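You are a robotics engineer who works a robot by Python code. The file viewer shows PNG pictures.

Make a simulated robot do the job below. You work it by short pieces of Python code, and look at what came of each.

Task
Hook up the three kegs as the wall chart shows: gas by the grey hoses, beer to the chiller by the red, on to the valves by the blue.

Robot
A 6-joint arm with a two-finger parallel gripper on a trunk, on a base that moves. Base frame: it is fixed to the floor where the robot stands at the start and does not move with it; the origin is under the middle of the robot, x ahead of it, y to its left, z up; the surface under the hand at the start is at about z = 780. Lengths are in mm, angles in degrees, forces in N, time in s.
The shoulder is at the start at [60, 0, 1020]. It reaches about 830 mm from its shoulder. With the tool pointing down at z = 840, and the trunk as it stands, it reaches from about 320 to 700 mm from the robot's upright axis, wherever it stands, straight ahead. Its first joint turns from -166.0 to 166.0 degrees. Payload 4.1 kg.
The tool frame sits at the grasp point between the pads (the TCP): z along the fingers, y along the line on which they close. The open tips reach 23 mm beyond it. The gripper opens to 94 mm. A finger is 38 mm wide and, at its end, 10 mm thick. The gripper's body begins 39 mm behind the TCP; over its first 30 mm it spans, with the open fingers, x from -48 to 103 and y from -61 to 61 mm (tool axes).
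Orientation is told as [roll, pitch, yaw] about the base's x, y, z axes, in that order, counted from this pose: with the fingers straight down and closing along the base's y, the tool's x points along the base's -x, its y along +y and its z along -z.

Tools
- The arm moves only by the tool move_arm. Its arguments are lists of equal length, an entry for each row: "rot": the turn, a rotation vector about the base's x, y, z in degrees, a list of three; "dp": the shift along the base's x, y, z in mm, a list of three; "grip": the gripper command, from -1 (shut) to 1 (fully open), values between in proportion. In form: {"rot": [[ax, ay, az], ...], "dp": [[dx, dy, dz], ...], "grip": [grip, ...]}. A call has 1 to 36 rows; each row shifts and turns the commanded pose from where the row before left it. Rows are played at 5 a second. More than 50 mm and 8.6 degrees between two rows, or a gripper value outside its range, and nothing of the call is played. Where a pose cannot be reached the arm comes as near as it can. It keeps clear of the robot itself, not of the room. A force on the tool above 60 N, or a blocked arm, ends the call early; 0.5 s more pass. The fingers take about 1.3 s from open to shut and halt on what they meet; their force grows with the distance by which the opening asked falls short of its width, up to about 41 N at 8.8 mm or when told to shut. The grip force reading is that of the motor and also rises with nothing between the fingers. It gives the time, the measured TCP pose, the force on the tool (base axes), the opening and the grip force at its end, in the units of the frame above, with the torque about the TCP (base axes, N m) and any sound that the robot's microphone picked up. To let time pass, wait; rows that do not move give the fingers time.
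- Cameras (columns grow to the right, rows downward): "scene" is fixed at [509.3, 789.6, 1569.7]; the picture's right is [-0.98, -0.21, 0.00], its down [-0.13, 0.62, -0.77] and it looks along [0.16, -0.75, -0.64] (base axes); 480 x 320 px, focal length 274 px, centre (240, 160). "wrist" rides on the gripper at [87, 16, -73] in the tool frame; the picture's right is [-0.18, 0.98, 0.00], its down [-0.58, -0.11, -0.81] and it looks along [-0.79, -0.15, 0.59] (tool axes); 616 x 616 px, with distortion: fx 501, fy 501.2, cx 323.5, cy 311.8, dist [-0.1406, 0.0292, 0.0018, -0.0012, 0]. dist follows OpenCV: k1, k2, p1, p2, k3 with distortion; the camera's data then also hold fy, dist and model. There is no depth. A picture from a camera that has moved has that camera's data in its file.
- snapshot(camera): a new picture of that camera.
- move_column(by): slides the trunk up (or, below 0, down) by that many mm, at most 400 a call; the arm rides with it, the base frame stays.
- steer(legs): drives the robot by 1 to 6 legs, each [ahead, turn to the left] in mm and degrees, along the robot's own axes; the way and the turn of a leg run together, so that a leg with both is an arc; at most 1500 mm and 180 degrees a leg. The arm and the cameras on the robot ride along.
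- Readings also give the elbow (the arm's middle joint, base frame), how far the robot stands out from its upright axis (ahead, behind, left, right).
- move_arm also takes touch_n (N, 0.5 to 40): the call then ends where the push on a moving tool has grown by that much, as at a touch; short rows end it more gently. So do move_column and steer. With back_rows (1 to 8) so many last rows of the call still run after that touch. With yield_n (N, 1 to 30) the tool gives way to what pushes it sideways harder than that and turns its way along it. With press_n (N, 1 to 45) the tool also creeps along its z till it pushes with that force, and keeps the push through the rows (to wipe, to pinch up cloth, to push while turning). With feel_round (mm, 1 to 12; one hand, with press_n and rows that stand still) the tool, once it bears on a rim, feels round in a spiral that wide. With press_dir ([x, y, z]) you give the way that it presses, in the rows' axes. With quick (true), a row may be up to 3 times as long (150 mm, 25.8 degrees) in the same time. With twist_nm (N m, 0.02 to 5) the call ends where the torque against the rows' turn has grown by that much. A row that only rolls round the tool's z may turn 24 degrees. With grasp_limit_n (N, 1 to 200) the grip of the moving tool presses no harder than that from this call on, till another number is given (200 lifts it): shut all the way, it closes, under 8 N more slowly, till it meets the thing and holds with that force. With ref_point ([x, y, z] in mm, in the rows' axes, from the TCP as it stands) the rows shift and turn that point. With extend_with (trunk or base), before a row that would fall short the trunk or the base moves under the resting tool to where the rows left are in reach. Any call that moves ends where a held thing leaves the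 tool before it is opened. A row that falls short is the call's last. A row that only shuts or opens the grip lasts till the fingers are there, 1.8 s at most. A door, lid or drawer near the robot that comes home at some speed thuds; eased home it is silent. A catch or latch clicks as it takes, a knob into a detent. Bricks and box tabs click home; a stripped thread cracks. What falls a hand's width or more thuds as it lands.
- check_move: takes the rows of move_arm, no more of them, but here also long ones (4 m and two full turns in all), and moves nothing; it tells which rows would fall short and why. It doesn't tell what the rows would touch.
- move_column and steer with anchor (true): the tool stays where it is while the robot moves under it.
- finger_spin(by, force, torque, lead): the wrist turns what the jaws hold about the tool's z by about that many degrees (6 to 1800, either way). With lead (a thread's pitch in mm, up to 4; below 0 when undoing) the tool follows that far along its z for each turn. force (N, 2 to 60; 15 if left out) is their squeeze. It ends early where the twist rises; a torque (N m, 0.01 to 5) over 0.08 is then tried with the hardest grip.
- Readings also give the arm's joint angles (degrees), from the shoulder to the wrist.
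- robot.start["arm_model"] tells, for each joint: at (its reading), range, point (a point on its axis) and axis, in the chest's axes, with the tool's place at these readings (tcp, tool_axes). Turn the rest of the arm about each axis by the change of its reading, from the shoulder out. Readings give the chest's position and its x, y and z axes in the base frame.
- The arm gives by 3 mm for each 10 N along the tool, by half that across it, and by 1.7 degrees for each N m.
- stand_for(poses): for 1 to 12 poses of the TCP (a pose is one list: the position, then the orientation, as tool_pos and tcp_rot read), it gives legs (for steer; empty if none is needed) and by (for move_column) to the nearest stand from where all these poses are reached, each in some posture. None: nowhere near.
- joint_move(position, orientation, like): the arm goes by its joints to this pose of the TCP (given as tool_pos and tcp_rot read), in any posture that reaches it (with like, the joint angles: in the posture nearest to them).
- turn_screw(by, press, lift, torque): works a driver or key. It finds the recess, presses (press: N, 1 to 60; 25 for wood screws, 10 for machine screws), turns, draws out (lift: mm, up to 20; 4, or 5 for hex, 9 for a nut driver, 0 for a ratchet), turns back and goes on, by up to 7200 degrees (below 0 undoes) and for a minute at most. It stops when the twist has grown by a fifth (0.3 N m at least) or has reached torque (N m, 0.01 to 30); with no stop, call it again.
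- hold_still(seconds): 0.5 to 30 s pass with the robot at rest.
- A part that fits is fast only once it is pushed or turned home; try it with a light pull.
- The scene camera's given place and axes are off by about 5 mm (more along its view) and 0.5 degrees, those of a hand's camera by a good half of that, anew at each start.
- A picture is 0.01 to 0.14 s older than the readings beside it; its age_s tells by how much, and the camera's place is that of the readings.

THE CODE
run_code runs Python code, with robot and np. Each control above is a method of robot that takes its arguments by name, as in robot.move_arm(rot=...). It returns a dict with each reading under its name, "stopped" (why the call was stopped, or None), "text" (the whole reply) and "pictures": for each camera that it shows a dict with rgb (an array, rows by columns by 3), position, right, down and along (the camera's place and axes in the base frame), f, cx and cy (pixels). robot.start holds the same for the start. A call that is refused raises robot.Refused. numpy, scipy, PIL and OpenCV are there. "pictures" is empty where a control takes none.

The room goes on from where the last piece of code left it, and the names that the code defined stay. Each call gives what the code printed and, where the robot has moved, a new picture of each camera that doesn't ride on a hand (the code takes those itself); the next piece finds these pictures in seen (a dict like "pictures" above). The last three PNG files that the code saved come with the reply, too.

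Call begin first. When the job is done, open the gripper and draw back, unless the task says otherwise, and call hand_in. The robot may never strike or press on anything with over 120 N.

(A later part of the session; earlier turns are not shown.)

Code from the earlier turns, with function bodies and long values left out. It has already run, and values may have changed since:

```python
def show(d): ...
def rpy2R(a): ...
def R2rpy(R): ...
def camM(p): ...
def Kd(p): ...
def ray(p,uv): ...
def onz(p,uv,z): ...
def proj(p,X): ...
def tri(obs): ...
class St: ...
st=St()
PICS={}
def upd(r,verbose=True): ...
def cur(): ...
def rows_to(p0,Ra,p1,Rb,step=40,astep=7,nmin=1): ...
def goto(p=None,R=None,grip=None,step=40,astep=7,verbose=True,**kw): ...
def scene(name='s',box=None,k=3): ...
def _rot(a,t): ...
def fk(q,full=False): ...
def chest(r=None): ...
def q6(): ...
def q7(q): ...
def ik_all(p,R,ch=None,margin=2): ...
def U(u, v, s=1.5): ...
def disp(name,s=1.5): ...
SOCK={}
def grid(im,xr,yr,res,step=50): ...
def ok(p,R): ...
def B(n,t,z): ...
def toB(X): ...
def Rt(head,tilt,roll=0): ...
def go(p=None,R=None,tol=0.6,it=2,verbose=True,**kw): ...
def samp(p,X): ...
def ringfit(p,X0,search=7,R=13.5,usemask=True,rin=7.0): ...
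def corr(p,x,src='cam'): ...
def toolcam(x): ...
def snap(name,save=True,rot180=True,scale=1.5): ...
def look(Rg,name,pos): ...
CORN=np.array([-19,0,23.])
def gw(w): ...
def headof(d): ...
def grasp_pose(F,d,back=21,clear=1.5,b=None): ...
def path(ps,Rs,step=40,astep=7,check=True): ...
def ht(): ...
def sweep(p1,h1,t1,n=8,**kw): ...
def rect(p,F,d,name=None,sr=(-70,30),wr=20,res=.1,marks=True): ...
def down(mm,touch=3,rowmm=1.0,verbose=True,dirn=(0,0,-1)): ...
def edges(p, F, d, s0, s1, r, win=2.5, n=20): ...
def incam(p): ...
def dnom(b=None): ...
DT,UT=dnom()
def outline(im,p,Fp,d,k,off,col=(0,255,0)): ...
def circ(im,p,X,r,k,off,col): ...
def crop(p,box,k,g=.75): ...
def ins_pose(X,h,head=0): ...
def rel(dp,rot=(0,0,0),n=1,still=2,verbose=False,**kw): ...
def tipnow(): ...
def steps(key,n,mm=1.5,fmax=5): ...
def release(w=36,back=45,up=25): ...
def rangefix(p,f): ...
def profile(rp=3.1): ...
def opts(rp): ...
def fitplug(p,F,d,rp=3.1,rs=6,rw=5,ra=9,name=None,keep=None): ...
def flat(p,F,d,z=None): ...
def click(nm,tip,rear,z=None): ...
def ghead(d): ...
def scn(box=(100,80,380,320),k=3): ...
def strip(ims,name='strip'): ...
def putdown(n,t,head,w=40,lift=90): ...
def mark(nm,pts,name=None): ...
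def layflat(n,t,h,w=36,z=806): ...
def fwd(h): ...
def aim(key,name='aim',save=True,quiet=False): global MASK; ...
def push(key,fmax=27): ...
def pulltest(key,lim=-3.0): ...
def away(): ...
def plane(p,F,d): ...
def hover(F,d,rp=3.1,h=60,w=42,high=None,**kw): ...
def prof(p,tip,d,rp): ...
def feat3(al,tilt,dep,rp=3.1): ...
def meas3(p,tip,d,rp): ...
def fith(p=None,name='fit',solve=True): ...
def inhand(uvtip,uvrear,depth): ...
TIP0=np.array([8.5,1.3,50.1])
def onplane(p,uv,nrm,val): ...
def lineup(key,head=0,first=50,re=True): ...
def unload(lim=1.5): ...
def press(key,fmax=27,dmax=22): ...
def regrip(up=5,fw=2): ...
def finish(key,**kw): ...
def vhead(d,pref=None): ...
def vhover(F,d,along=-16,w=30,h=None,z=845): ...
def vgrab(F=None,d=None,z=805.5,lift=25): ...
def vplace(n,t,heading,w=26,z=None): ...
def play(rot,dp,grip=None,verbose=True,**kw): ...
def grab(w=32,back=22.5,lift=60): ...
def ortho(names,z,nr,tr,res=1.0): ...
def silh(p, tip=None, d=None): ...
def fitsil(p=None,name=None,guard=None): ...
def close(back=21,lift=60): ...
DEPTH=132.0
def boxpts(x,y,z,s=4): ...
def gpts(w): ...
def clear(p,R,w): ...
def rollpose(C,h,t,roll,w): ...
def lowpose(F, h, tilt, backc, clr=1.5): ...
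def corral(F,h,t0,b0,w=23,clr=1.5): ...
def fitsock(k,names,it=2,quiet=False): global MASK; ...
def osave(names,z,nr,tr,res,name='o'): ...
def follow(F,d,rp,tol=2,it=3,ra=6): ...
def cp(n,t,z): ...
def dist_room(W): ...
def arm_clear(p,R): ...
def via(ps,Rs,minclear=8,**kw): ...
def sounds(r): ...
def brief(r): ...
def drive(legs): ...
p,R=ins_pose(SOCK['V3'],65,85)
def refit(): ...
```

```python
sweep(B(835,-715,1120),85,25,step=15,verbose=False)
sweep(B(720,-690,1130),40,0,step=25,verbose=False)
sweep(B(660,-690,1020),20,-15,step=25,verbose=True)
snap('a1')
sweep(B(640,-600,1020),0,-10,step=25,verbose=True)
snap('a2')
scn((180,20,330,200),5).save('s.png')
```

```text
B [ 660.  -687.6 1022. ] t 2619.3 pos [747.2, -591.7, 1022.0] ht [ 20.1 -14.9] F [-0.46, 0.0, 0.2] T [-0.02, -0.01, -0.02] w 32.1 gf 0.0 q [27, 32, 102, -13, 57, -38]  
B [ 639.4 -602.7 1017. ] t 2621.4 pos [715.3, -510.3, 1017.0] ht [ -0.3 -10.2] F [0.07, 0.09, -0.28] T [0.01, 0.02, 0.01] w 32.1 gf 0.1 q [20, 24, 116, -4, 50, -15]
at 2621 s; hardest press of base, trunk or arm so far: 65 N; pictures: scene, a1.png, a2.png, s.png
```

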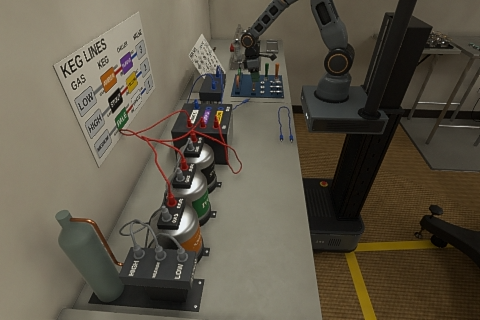

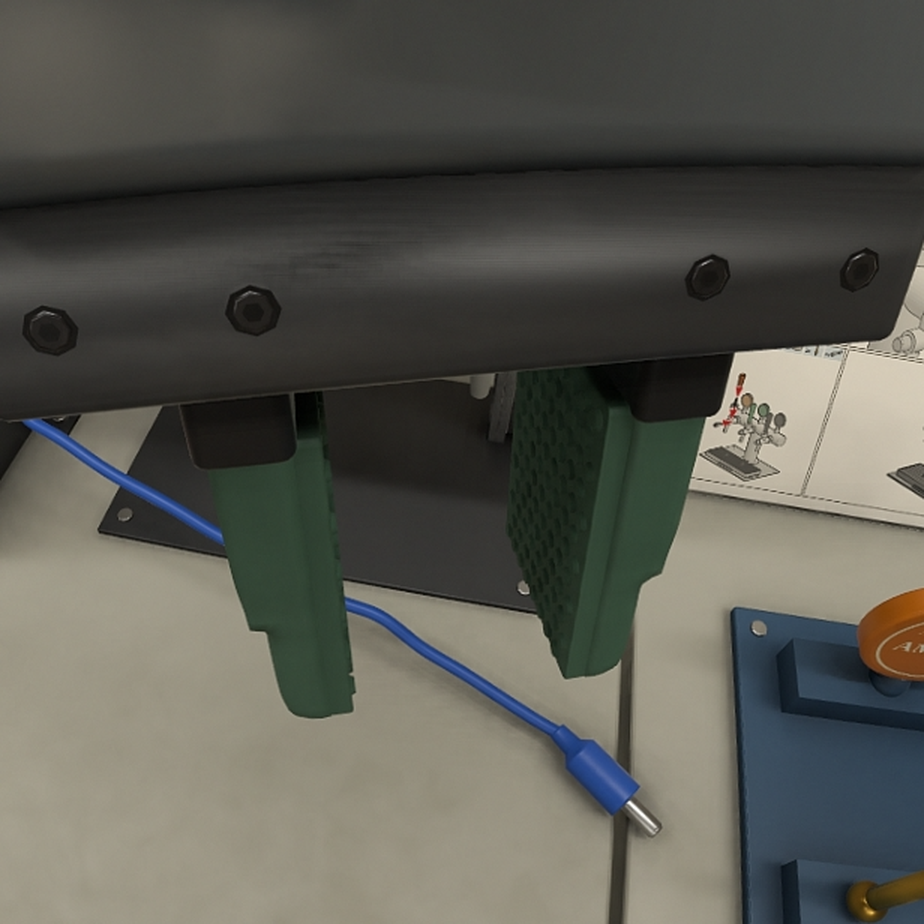

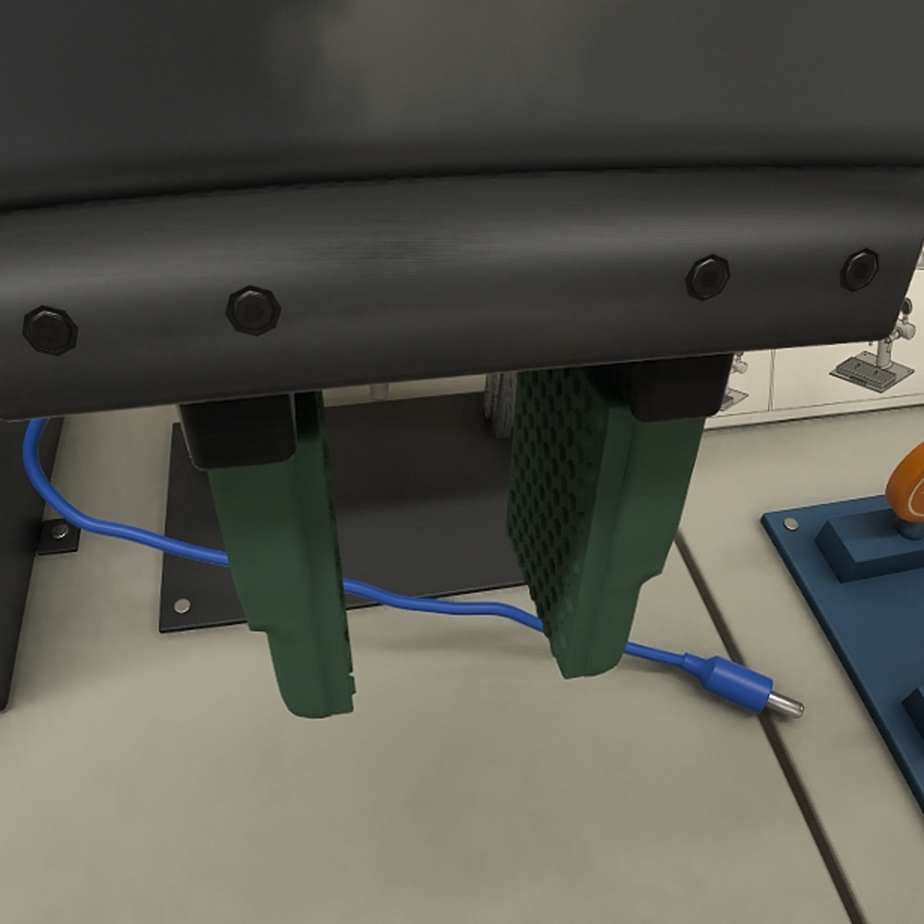

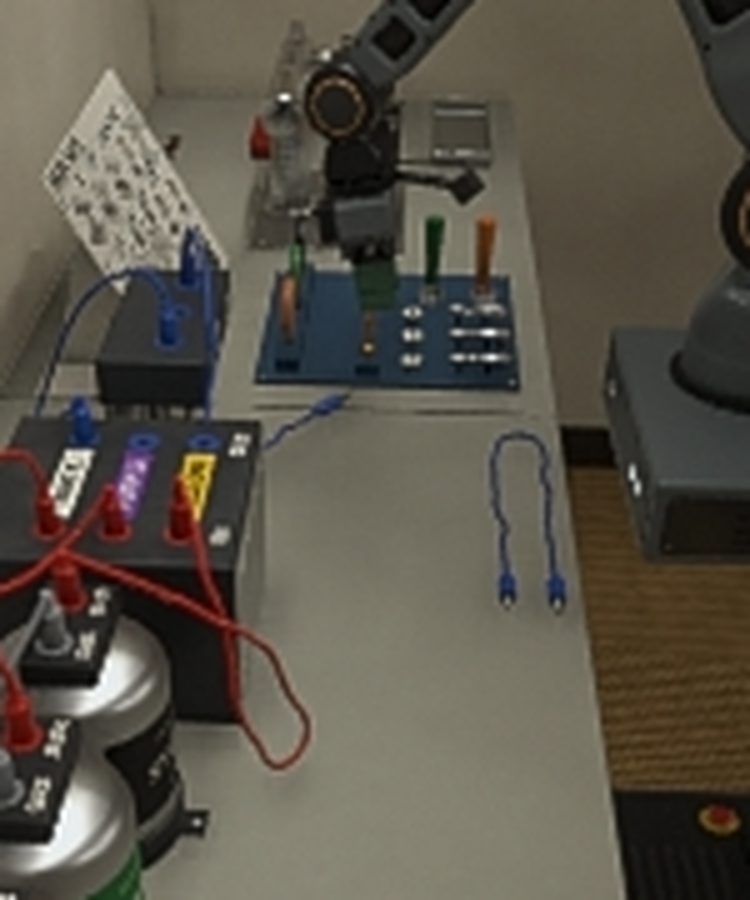

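```python
F,d=click('a1',(657,831),(558,729))
F2,d2=click('a2',(802,711),(686,659))
pg,Rg=grasp_pose(F,d,21)
print('tcp',toB(pg),'wrist',toB(pg-177*Rg[:,2]),'cam',toB(pg+Rg@np.array([87,16,-73])),arm_clear(pg,Rg))
for nm,px in [('a1',(735,607)),('a1',(746,920)),('a1',(100,533)),('a2',(160,631))]:
    print(toB(onz(PICS[nm],U(*px),785)))
```

```text
plug F [ 689.  -778.5  788. ] head -129.3 len 59.1
plug F [ 686.5 -778.7  788. ] head -129.6 len 58.5
tcp [ 708.9 -754.2  809.5] wrist [ 806.1 -635.6  898. ] cam [ 709.  -728.8  921.3] -55.0
[ 795.2 -832.7  785. ]
[ 647.7 -831.2  785. ]
[ 771.  -502.8  785. ]
[ 770.6 -498.3  785. ]
at 2621 s; hardest press of base, trunk or arm so far: 65 N; pictures: none, as the robot has not moved
```

```python
X1,_=tri([(PICS['a1'],U(657,831)),(PICS['a2'],U(802,711))]); X2,_=tri([(PICS['a1'],U(558,729)),(PICS['a2'],U(686,659))])
print(toB(X1),toB(X2))
F=(F+F2)/2
p,R=lowpose(F,55,-15,21,3)
print('tcp',toB(p),'wrist',toB(p-177*R[:,2]),'cam',toB(p+R@np.array([87,16,-73])),'front',toB(p+R@np.array([103,0,-39])),arm_clear(p,R))
sweep(p+[0,0,130],55,-15,step=25,grip=gw(32),verbose=False)
via([p+[0,0,50]],[R],step=12,touch_n=3)
pp=snap('hv'); F3,d3,sc,x=fitplug(pp,F,d,3.9,name='fit'); F3,d3=flat(pp,F3,d3); print(x,sc,toB(F3),headof(d3))
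scn((180,20,330,200),5).save('s.png')
```

```text
[ 677.  -792.5  786.9] [ 713.8 -746.4  788.8]
tcp [ 692.7 -771.5  810.1] wrist [ 718.9 -734.   981.1] cam [ 642.2 -815.7  903.2] front [ 641.4 -844.7  874.5] -0.6621103404828048
B [ 695.6 -768.4  856. ] t 2627.8 pos [793.4, -666.9, 856.0] ht [ 54.7 -15. ] F [0.09, 0.19, -0.09] T [0.02, 0.01, 0.02] w 32.1 gf 0.0 q [32, 58, 87, -25, 38, -65]  
[ 1.6 -1.   0.4] 0.361337490827424 [ 685.9 -779.2  788. ] -128.96257321549382
at 2628 s; hardest press of base, trunk or arm so far: 65 N; pictures: scene, hv.png, fit.png, s.png
```

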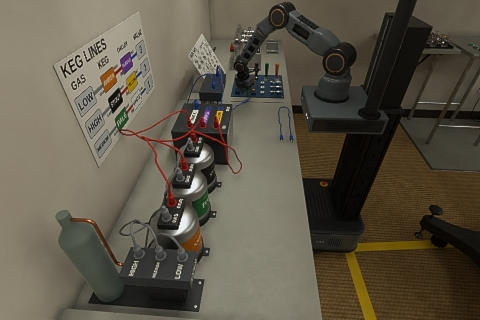

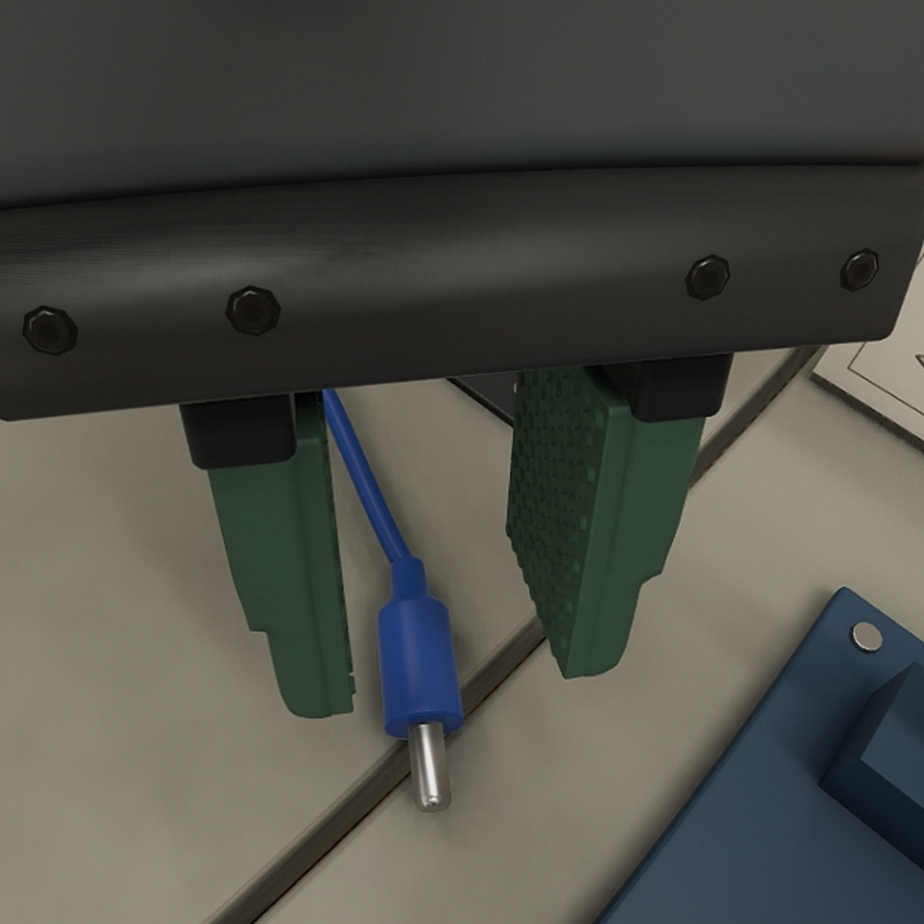

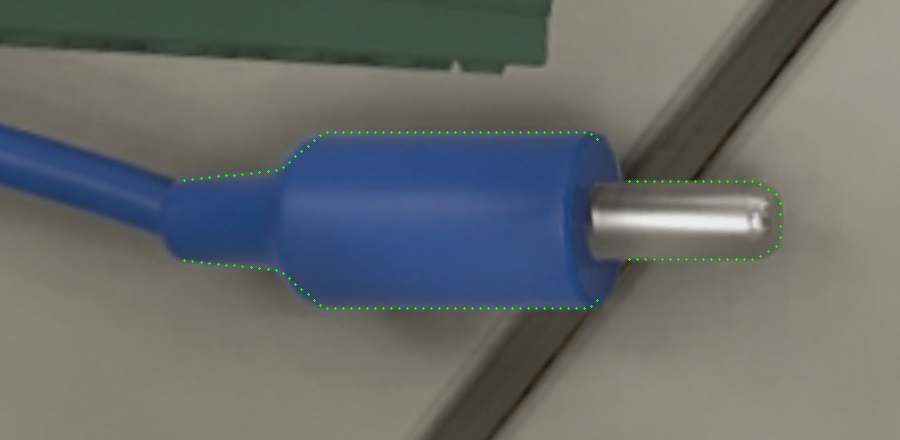

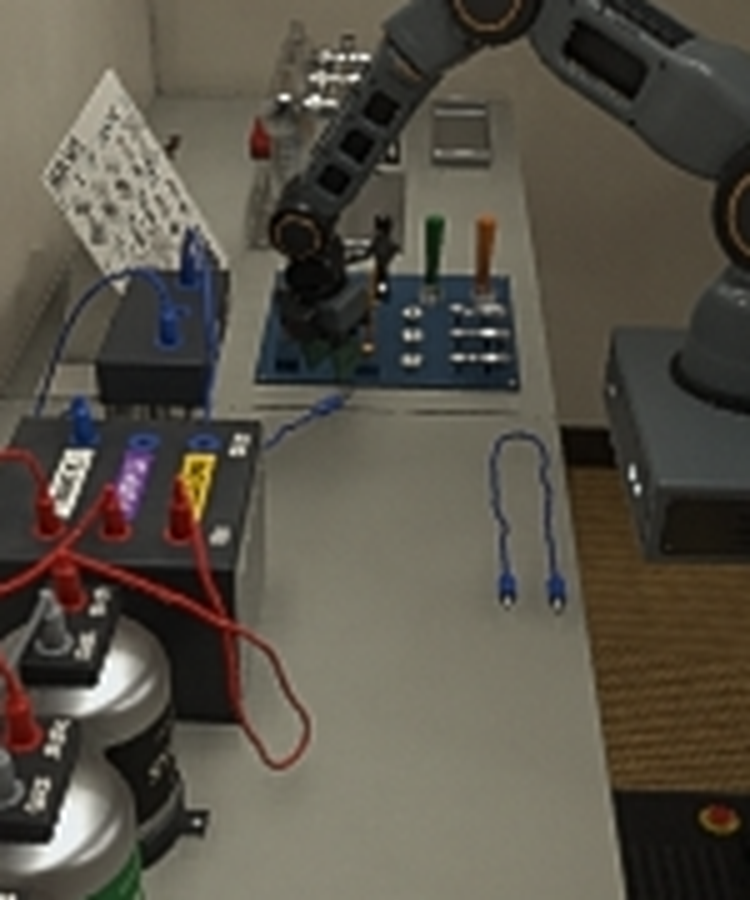

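```python
F=F3; d=d3
p,R=lowpose(F,53,-15,22,3)
via([p+[0,0,15]],[R],step=6,touch_n=3,minclear=-10,verbose=False)
r=via([p],[R],step=2,touch_n=3,minclear=-10)
rel([0,0,0],grip=-1,still=3,verbose=True)
rel([0,0,15],n=3,verbose=True)
snap('g')
```

```text
B [ 692.6 -771.3  811.3] t 2632.0 pos [790.9, -670.2, 811.3] ht [ 53.1 -15.1] F [0.48, -0.46, -0.17] T [0.0, 0.01, 0.0] w 32.1 gf 0.1 q [32, 65, 83, -26, 36, -62]  
t 2633.6 pos [790.9, -670.2, 811.3] ht [ 53.1 -15.1] F [0.13, -0.07, 0.4] T [0.0, -0.02, 0.01] w 16.6 gf 41.9 q [32, 65, 83, -26, 36, -62]  
t 2634.7 pos [790.4, -669.9, 825.8] ht [ 53.1 -15.1] F [-0.22, 0.44, 0.2] T [0.01, -0.02, 0.02] w 16.6 gf 41.2 q [32, 63, 85, -26, 37, -63]
at 2635 s; hardest press of base, trunk or arm so far: 65 N; pictures: scene, g.png
```

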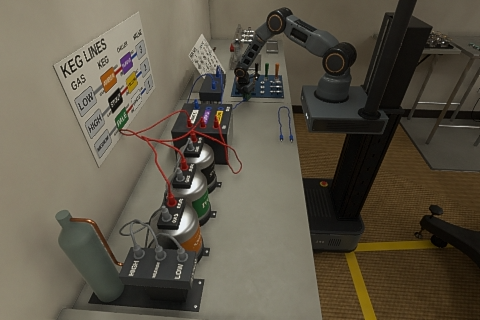

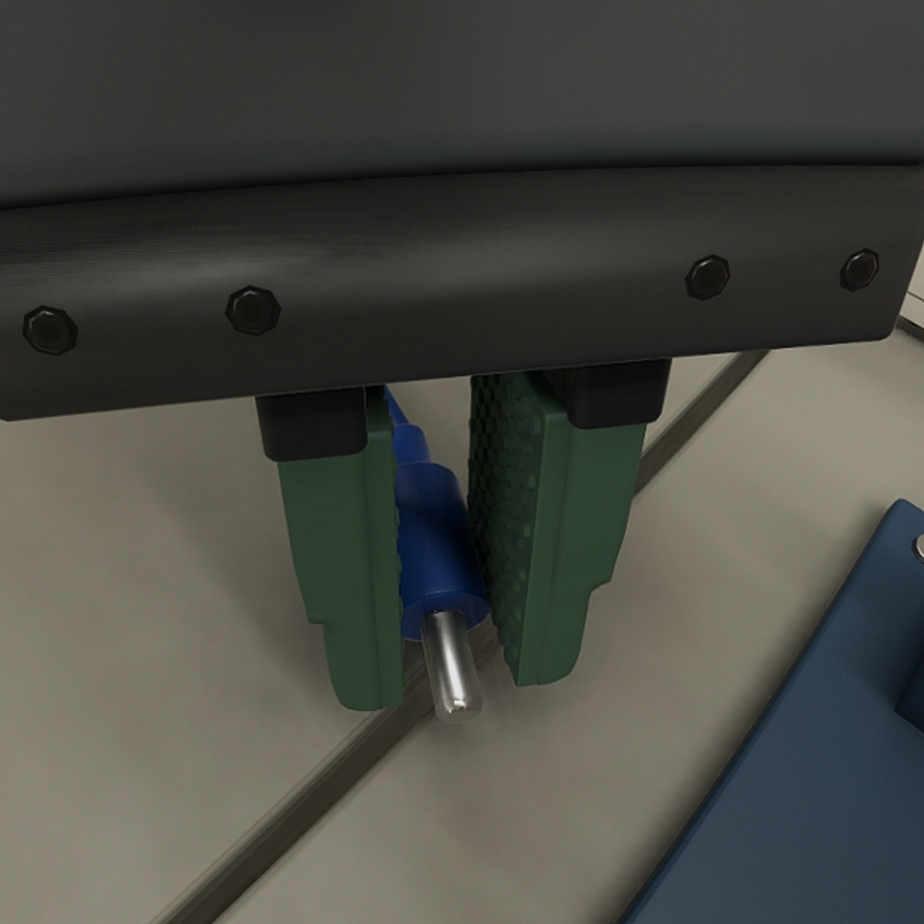

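```python
Fn=B(625,-735,788); hn=82
p,R=lowpose(Fn,hn,-15,22,3)
sweep(p+[0,0,15],hn,-15,step=8,astep=4,touch_n=4,minclear=-10)
via([p],[R],step=3,touch_n=3,minclear=-10)
rel([0,0,0],grip=gw(23),still=3)
snap('c0')
corral(Fn,hn,-15,21,clr=3)
snap('c1')
scn((180,20,330,200),5).save('s.png')
```

```text
B [ 627.3 -722.7  826.7] t 2638.6 pos [719.6, -630.9, 826.7] ht [ 81.9 -15. ] F [-0.4, 0.16, 0.23] T [0.01, 0.01, -0.01] w 16.6 gf 40.9 q [32, 53, 110, -53, 18, -61]  
  [stop] stopped in row 7: the force on the tool changed by as much a
B [ 623.8 -726.7  810.2] t 2640.5 pos [716.7, -635.3, 810.2] ht [ 81.9 -15. ] F [0.4, 0.4, 0.6] T [0.04, 0.03, -0.03] w 16.6 gf 41.8 q [33, 56, 109, -57, 17, -58] STOP: stopped in row 7: the force on the tool changed by as much as was asked; the commanded pose now lies on the row's line, as far along as the tool got
   >> stopped in row 7: the force on the tool changed by as much as was asked; the commanded pose now lies on the row's line, as far along as the tool got
B [ 630.5 -704.9  812. ] t 2646.2 pos [720.3, -612.8, 812.0] ht [ 81.7 -59.9] F [-0.1, -0.08, 0.12] T [-0.01, 0.02, 0.02] w 22.4 gf 0.1 q [14, 69, 106, -91, 60, -6]
at 2646 s; hardest press of base, trunk or arm so far: 65 N; pictures: scene, c0.png, c1.png, s.png
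```

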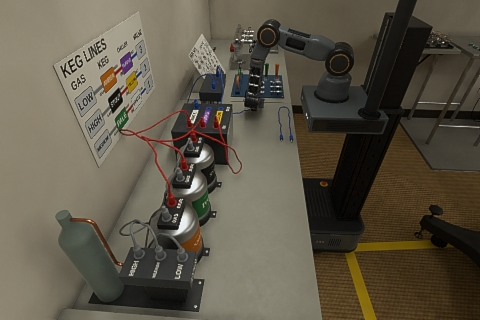

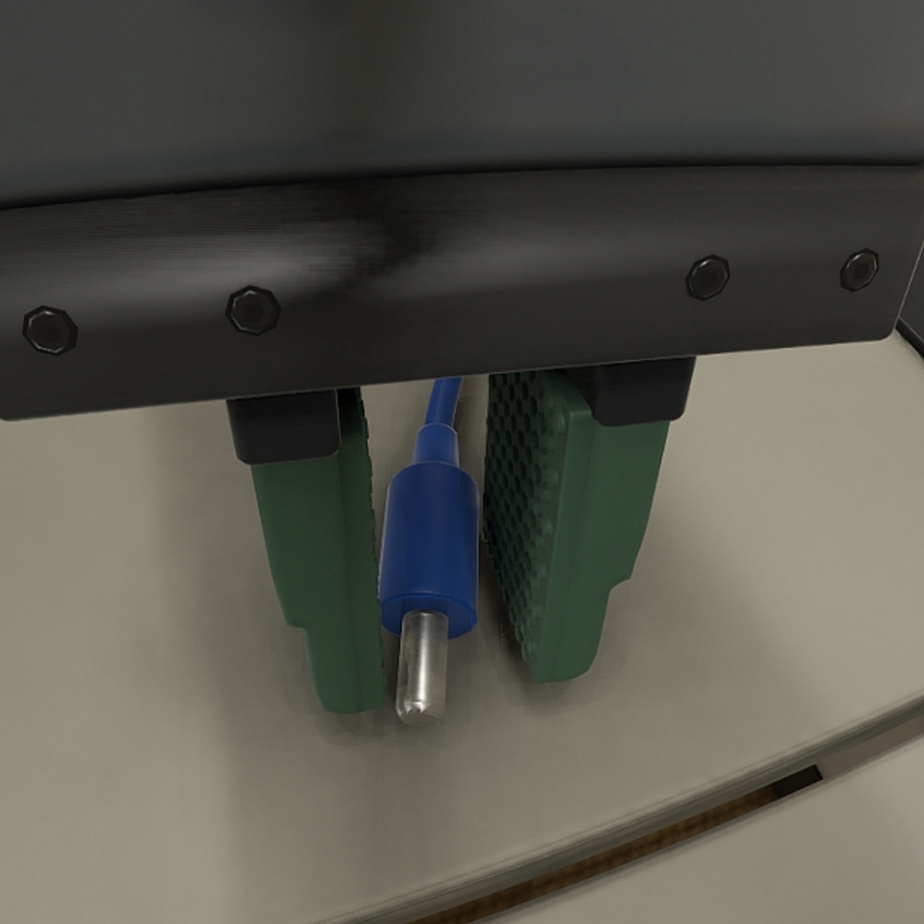

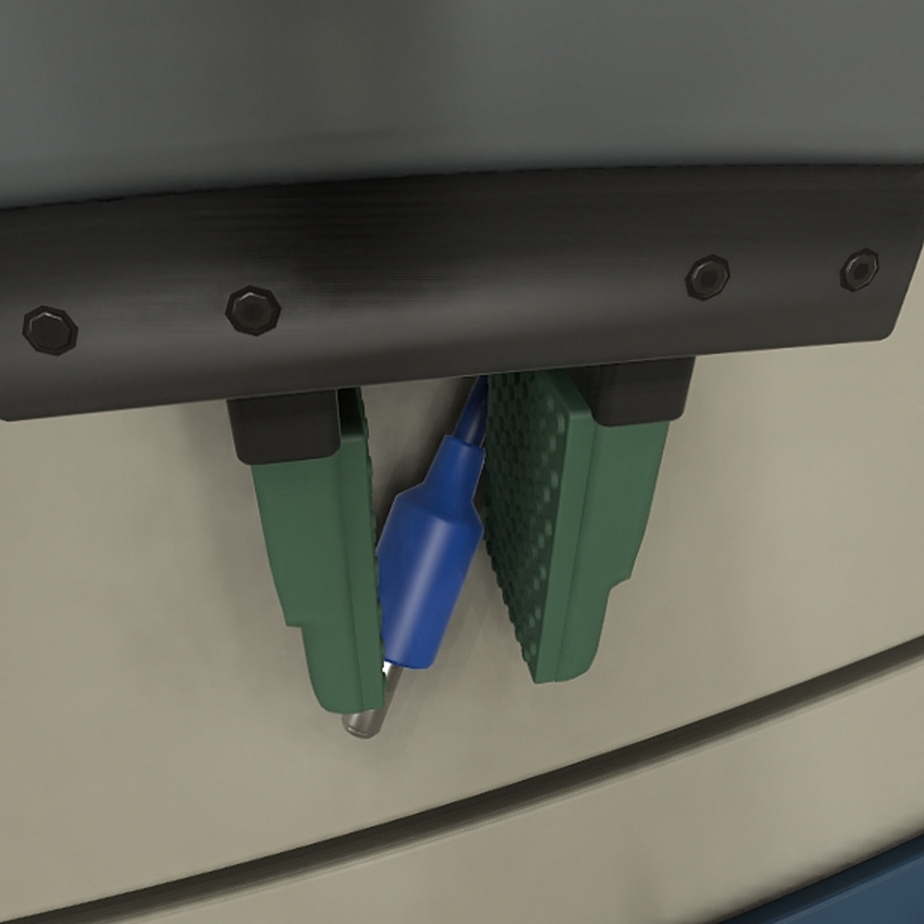

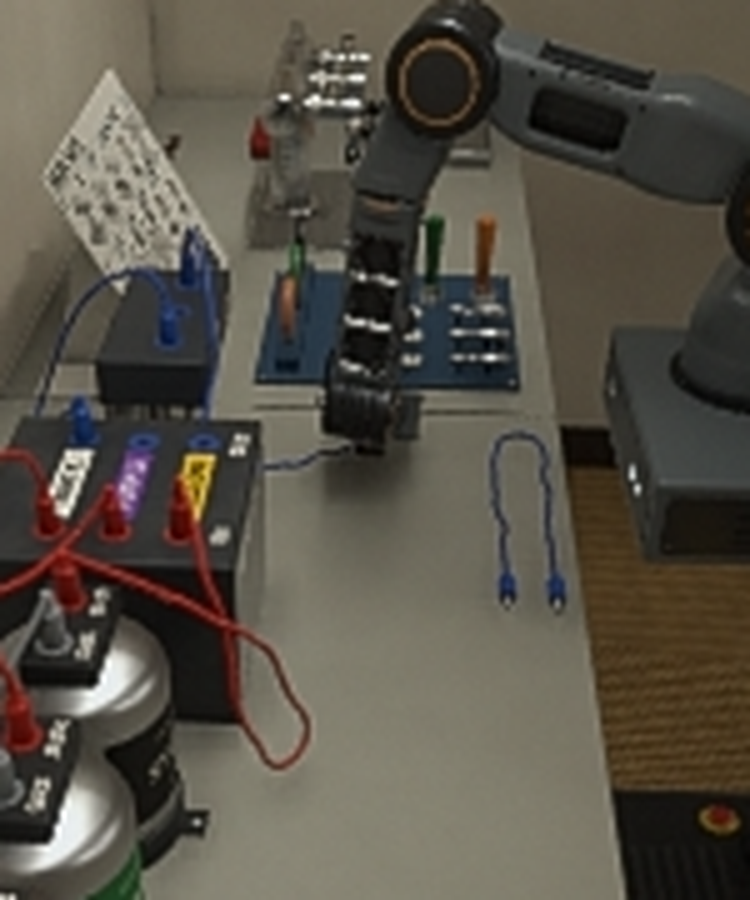

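```python
C=Fn+21*fwd(82); hn2=67
p,R=lowpose(C-21*fwd(hn2),hn2,-60,21,3)
via([p],[R],step=4,astep=3,touch_n=4)
down(6)
pp=snap('c1')
print(toB(cur()[0]+cur()[1]@CORN))
follow(C-21*fwd(hn2),-fwd(hn2-8),3.9,ra=14)
```

```text
B [ 629.1 -703.8  811.1] t 2647.8 pos [718.8, -611.9, 811.1] ht [ 67.3 -60. ] F [-0.34, 0.34, 0.25] T [-0.03, 0.0, -0.01] w 22.4 gf 0.1 q [14, 71, 97, -73, 63, -13]  
t 2649.3 pos [720.2, -613.2, 807.8] ht [ 67.3 -60. ] F [0.7, -0.6, -0.1] T [0.01, -0.02, -0.02] w 22.4 gf 0.0 q [14, 71, 97, -73, 63, -13] STOP: stopped in row 5: the force on the tool changed by as much as was asked; the commanded pose now lies on the row's line, as far along as the tool got
   >> stopped in row 5: the force on the tool changed by as much as was asked; the commanded pose now lies on the row's line, as far along as the tool got
[ 626.3 -714.9  779.8]
[ 3.2 -5.5 -4.3] 0.39 [ 612.8 -732.5  788. ] -125.4 back 21.5 corner z 779.8
at 2649 s; hardest press of base, trunk or arm so far: 65 N; pictures: scene, c1.png, fit.png
```

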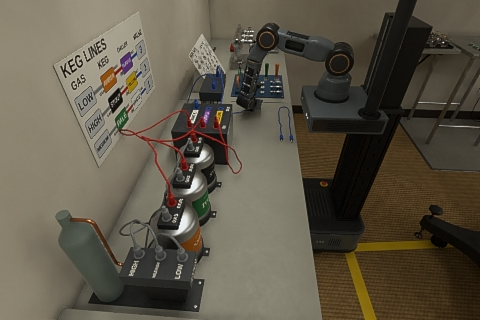

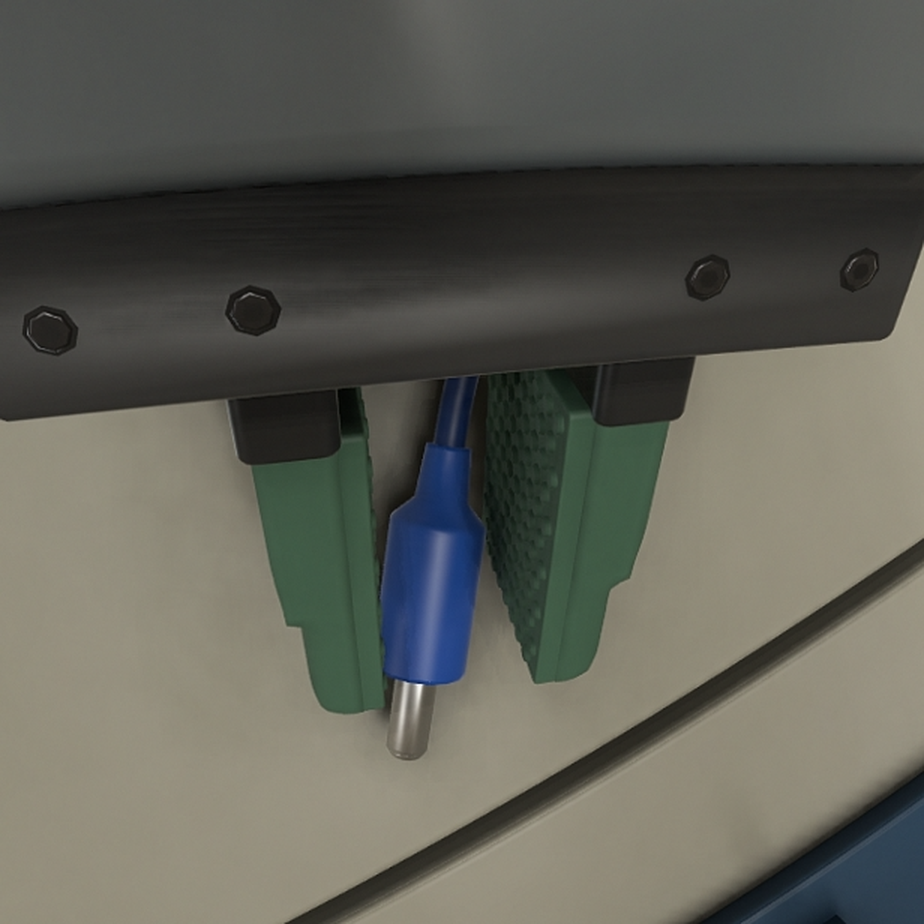

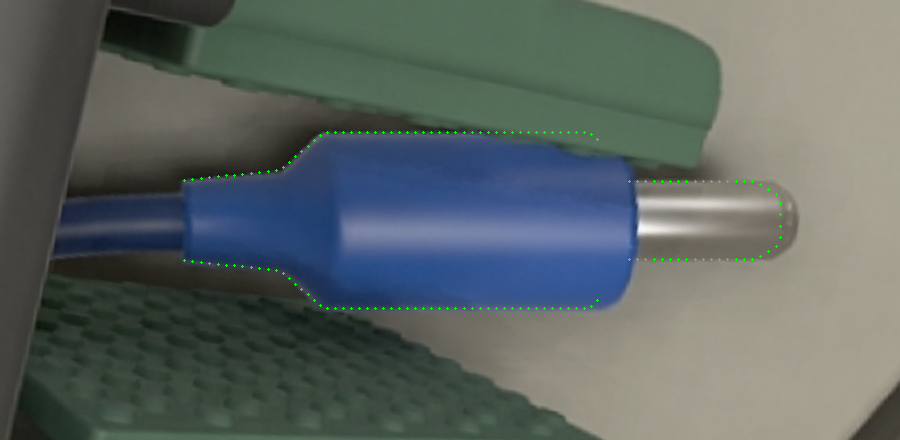

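```python
close(22.5,50)
snap('g')
```

```text
width 16.7 [0.11, 0.22, 0.06]
t 2653.0 pos [719.1, -610.1, 859.1] ht [ 67.3 -60. ] F [-0.31, 0.31, 0.52] T [0.0, 0.01, -0.02] w 16.7 gf 40.8 q [14, 62, 103, -72, 64, -16]  
tilt -7.6  tip [ 1.4  3.7 47.2] along 31.1 side 2.3 q 0.44 0.56
at 2653 s; hardest press of base, trunk or arm so far: 65 N; pictures: scene, fit.png, g.png
```

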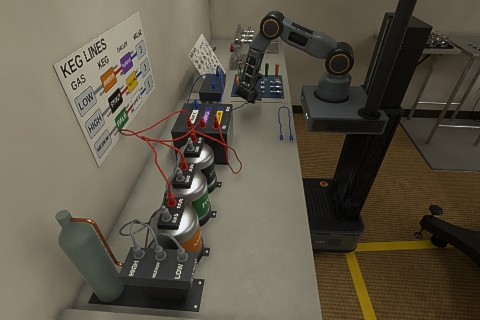

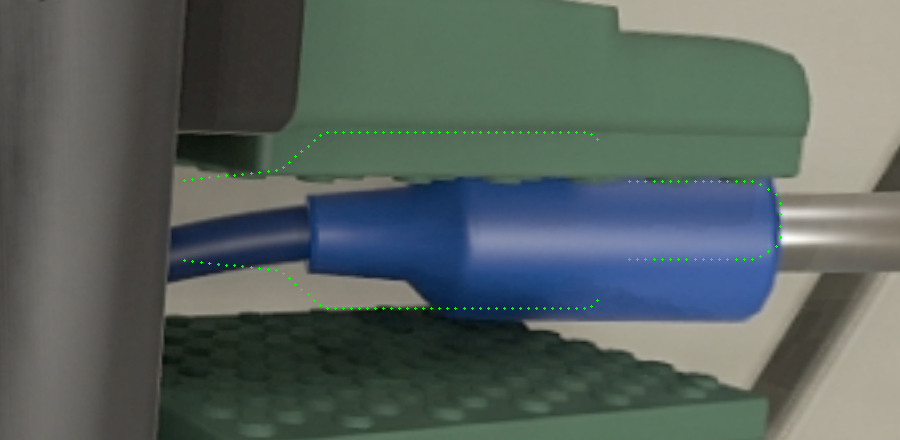

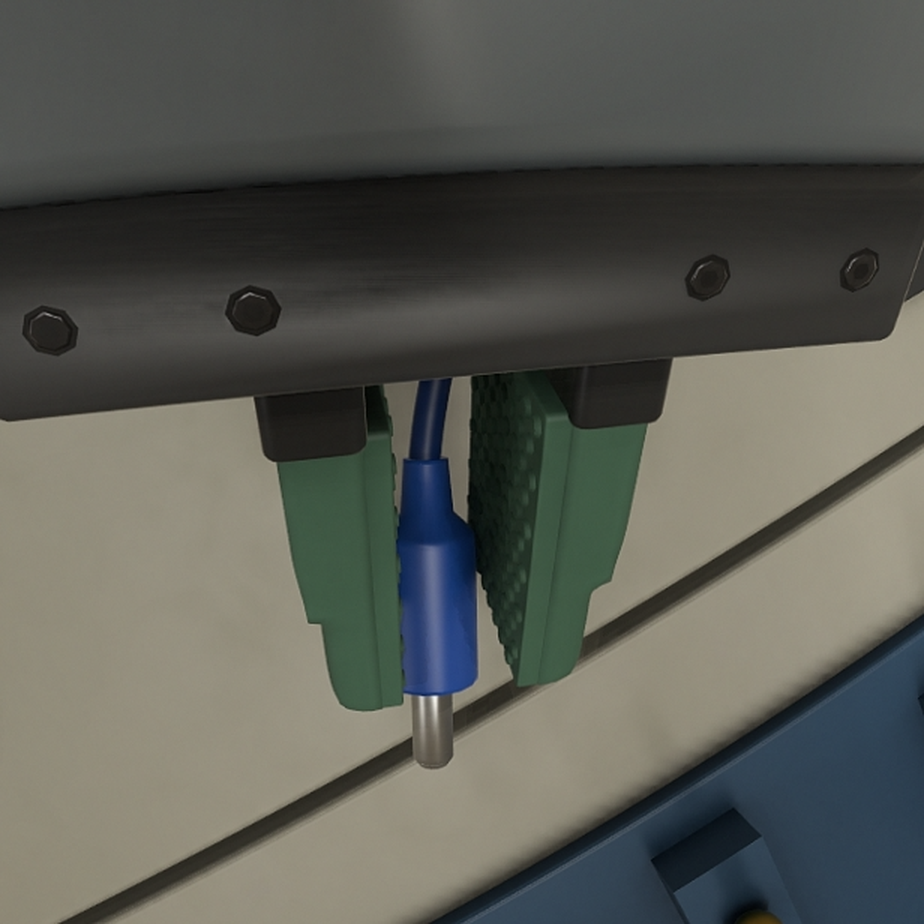

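```python
st.depth=DEPTH; st.tilt=0; st.d=DT.copy(); st.tip=TIP0+(27-20.5)*DT; fitsil(name='fit')
print(TIP0,DT,CORN)
```

```text
tilt 0.8  tip [11.5  3.9 56.5] along 44.3 side 3.5 q 0.67 1.22
[ 8.5  1.3 50.1] [0.5 0.  0.9] [-19.   0.  23.]
at 2653 s; hardest press of base, trunk or arm so far: 65 N; pictures: fit.png
```

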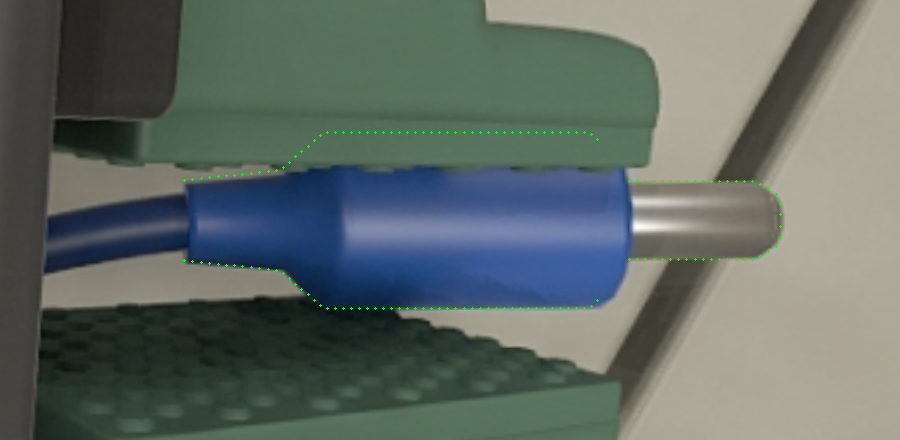

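```python
rel([0,0,-42],n=6); down(12,verbose=True)
rel([0,0,0.5],grip=gw(21),still=3)
pp=snap('c1')
p,R=cur(); Fg=p+R@(st.tip-18*st.d); Fg[2]=788
follow(Fg,-fwd(ht()[0]-5),3.9,ra=10,tol=1.5)
snap('c2')
```

```text
t 2657.5 pos [719.4, -612.1, 809.2] ht [ 67.2 -60.3] F [-0.6, -0.9, 1.1] T [0.01, -0.02, -0.01] w 16.6 gf 40.7 q [14, 71, 97, -73, 63, -13] STOP: stopped in row 11: the force on the tool changed by as much as was asked; the commanded pose now lies on the row's line, as far along as the tool got
   >> stopped in row 11: the force on the tool changed by as much as was asked; the commanded pose now lies on the row's line, as far along as the tool got
[ 0.9 -1.5 -8.4] 0.35 [ 609.7 -735.9  788. ] -126.2 back 26.7 corner z 781.3
at 2659 s; hardest press of base, trunk or arm so far: 65 N; pictures: scene, c1.png, fit.png, c2.png
```

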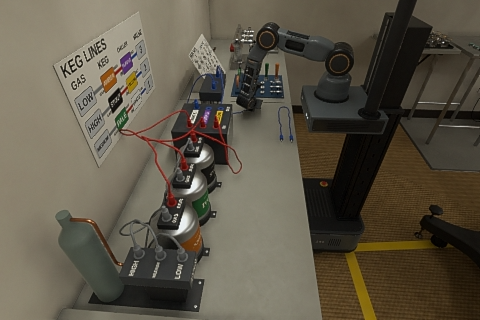

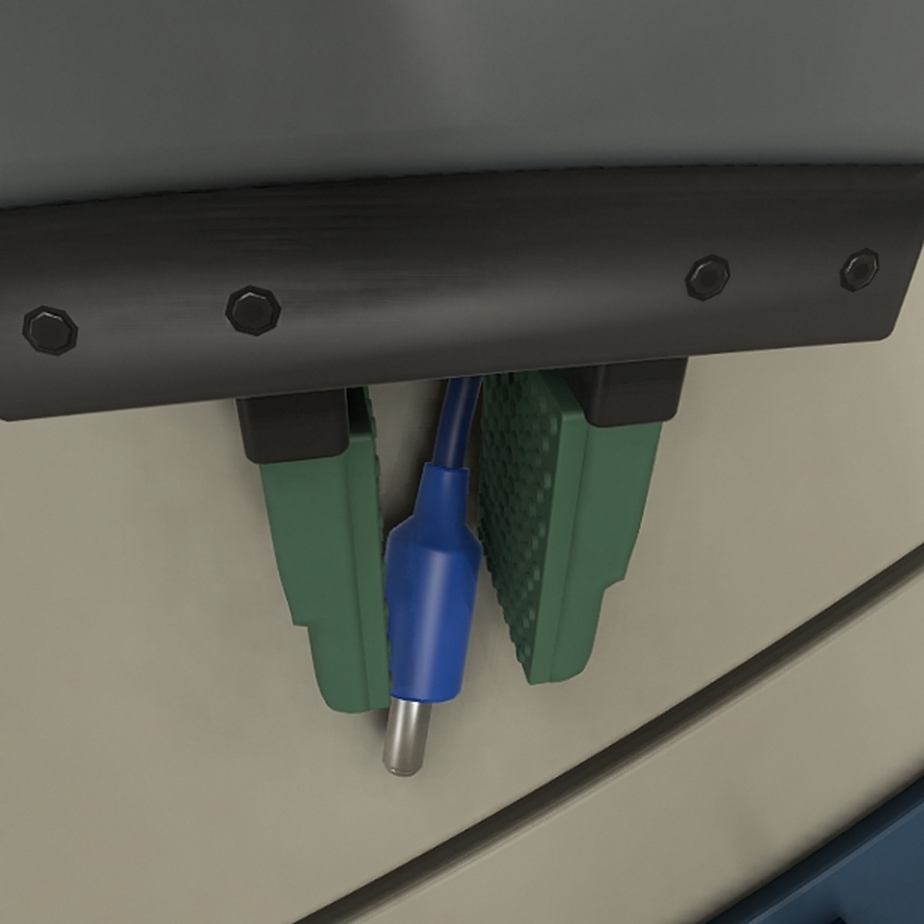

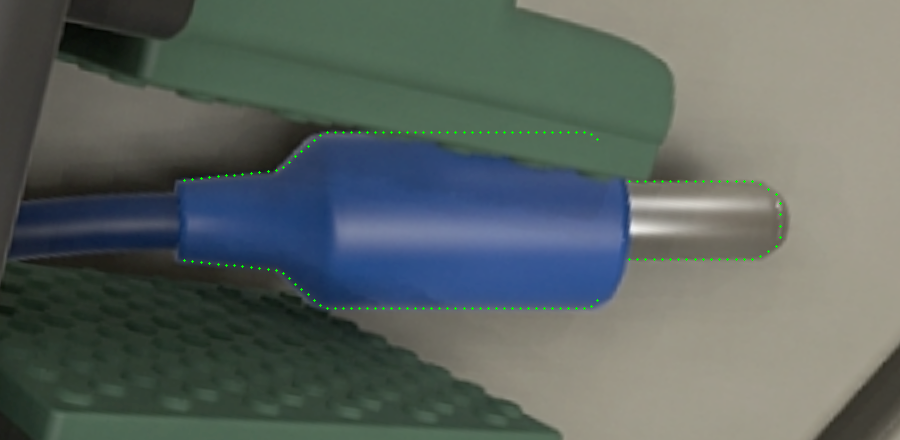

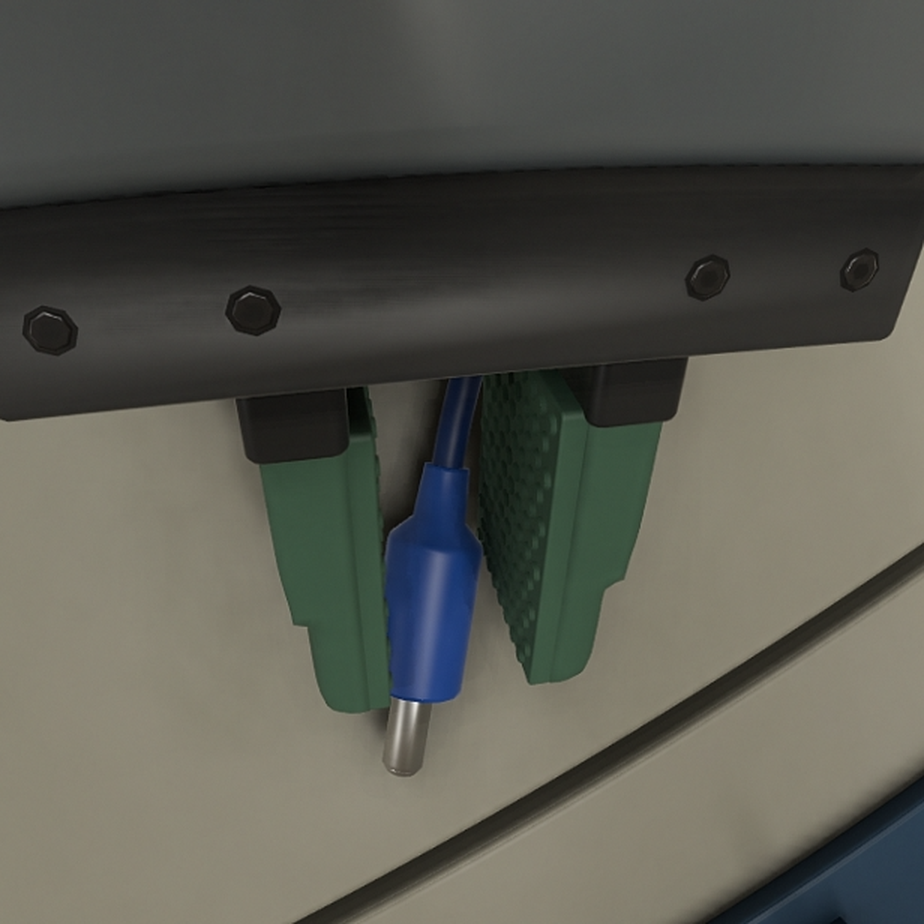

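```python
Fg=st.F.copy(); h3=60
rel([0,0,1],grip=gw(25),still=2)
p,R=lowpose(Fg,h3,-60,19.5,2.5); print(arm_clear(p,R))
via([p],[R],step=3,astep=3,touch_n=4)
down(6)
pp=snap('c1')
F3,d3,sc,x=fitplug(pp,Fg,st.dw,3.9,name='fit',ra=8,rs=8); F3,d3=flat(pp,F3,d3)
p,R=cur(); print(sc,toB(F3),headof(d3),'back',(F3-(p+R@CORN))@(-fwd(ht()[0])),(p+R@CORN)[2])
```

```text
30.454482671904316
B [ 625.1 -710.7  810.5] t 2660.6 pos [715.8, -619.3, 810.5] ht [ 59.9 -60.2] F [0.12, 0.09, -0.44] T [-0.01, -0.03, -0.04] w 24.8 gf 0.1 q [15, 72, 93, -67, 65, -16]  
t 2662.1 pos [715.5, -618.3, 808.0] ht [ 60.  -60.2] F [-0.3, -0.7, 0.4] T [-0.03, -0.01, 0.01] w 24.8 gf 0.0 q [15, 72, 93, -67, 65, -16] STOP: stopped in row 4: the force on the tool changed by as much as was asked; the commanded pose now lies on the row's line, as far along as the tool got
   >> stopped in row 4: the force on the tool changed by as much as was asked; the commanded pose now lies on the row's line, as far along as the tool got
0.4172969353437864 [ 607.5 -737.5  788. ] -129.3921542582467 back 22.34148625364186 780.0820726918486
at 2662 s; hardest press of base, trunk or arm so far: 65 N; pictures: scene, c1.png, fit.png
```

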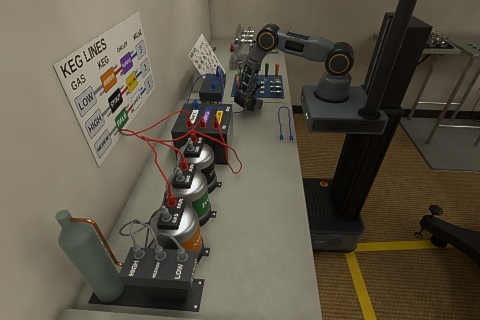

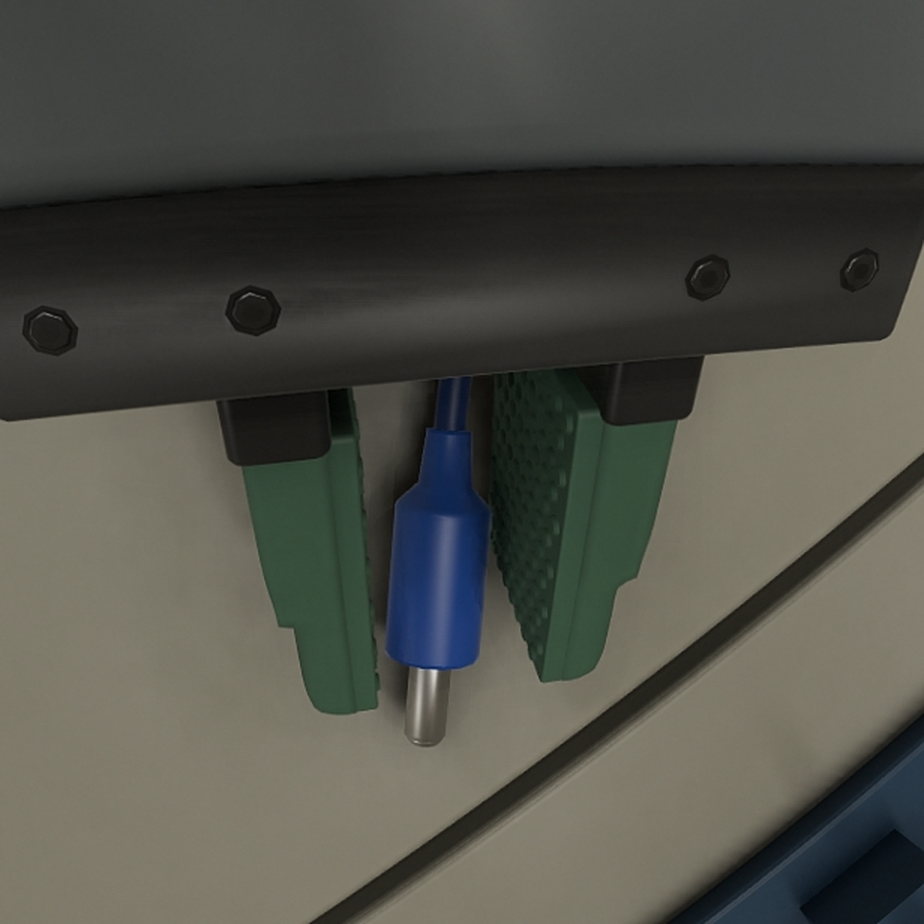

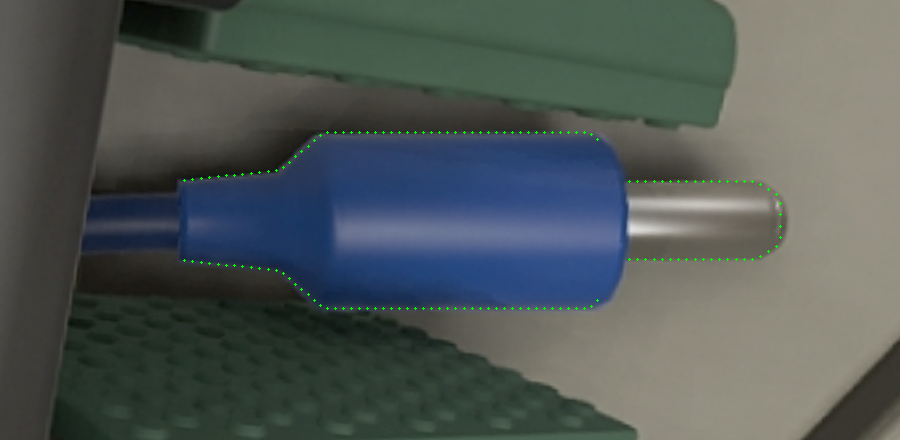

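```python
rel(-3*fwd(60)+[0,0,0.5],still=2)
close(20.5,50)
snap('g')
```

```text
width 16.4 [-0.04, -0.08, 0.13]
t 2666.3 pos [716.4, -621.3, 860.6] ht [ 60.  -60.1] F [-0.07, -0.11, -0.52] T [0.01, -0.04, 0.0] w 16.4 gf 41.4 q [16, 64, 100, -66, 66, -18]  
tilt -0.3  tip [ 7.9  2.  51.9] along 38.5 side 0.7 q 0.67 1.00
at 2666 s; hardest press of base, trunk or arm so far: 65 N; pictures: scene, fit.png, g.png
```

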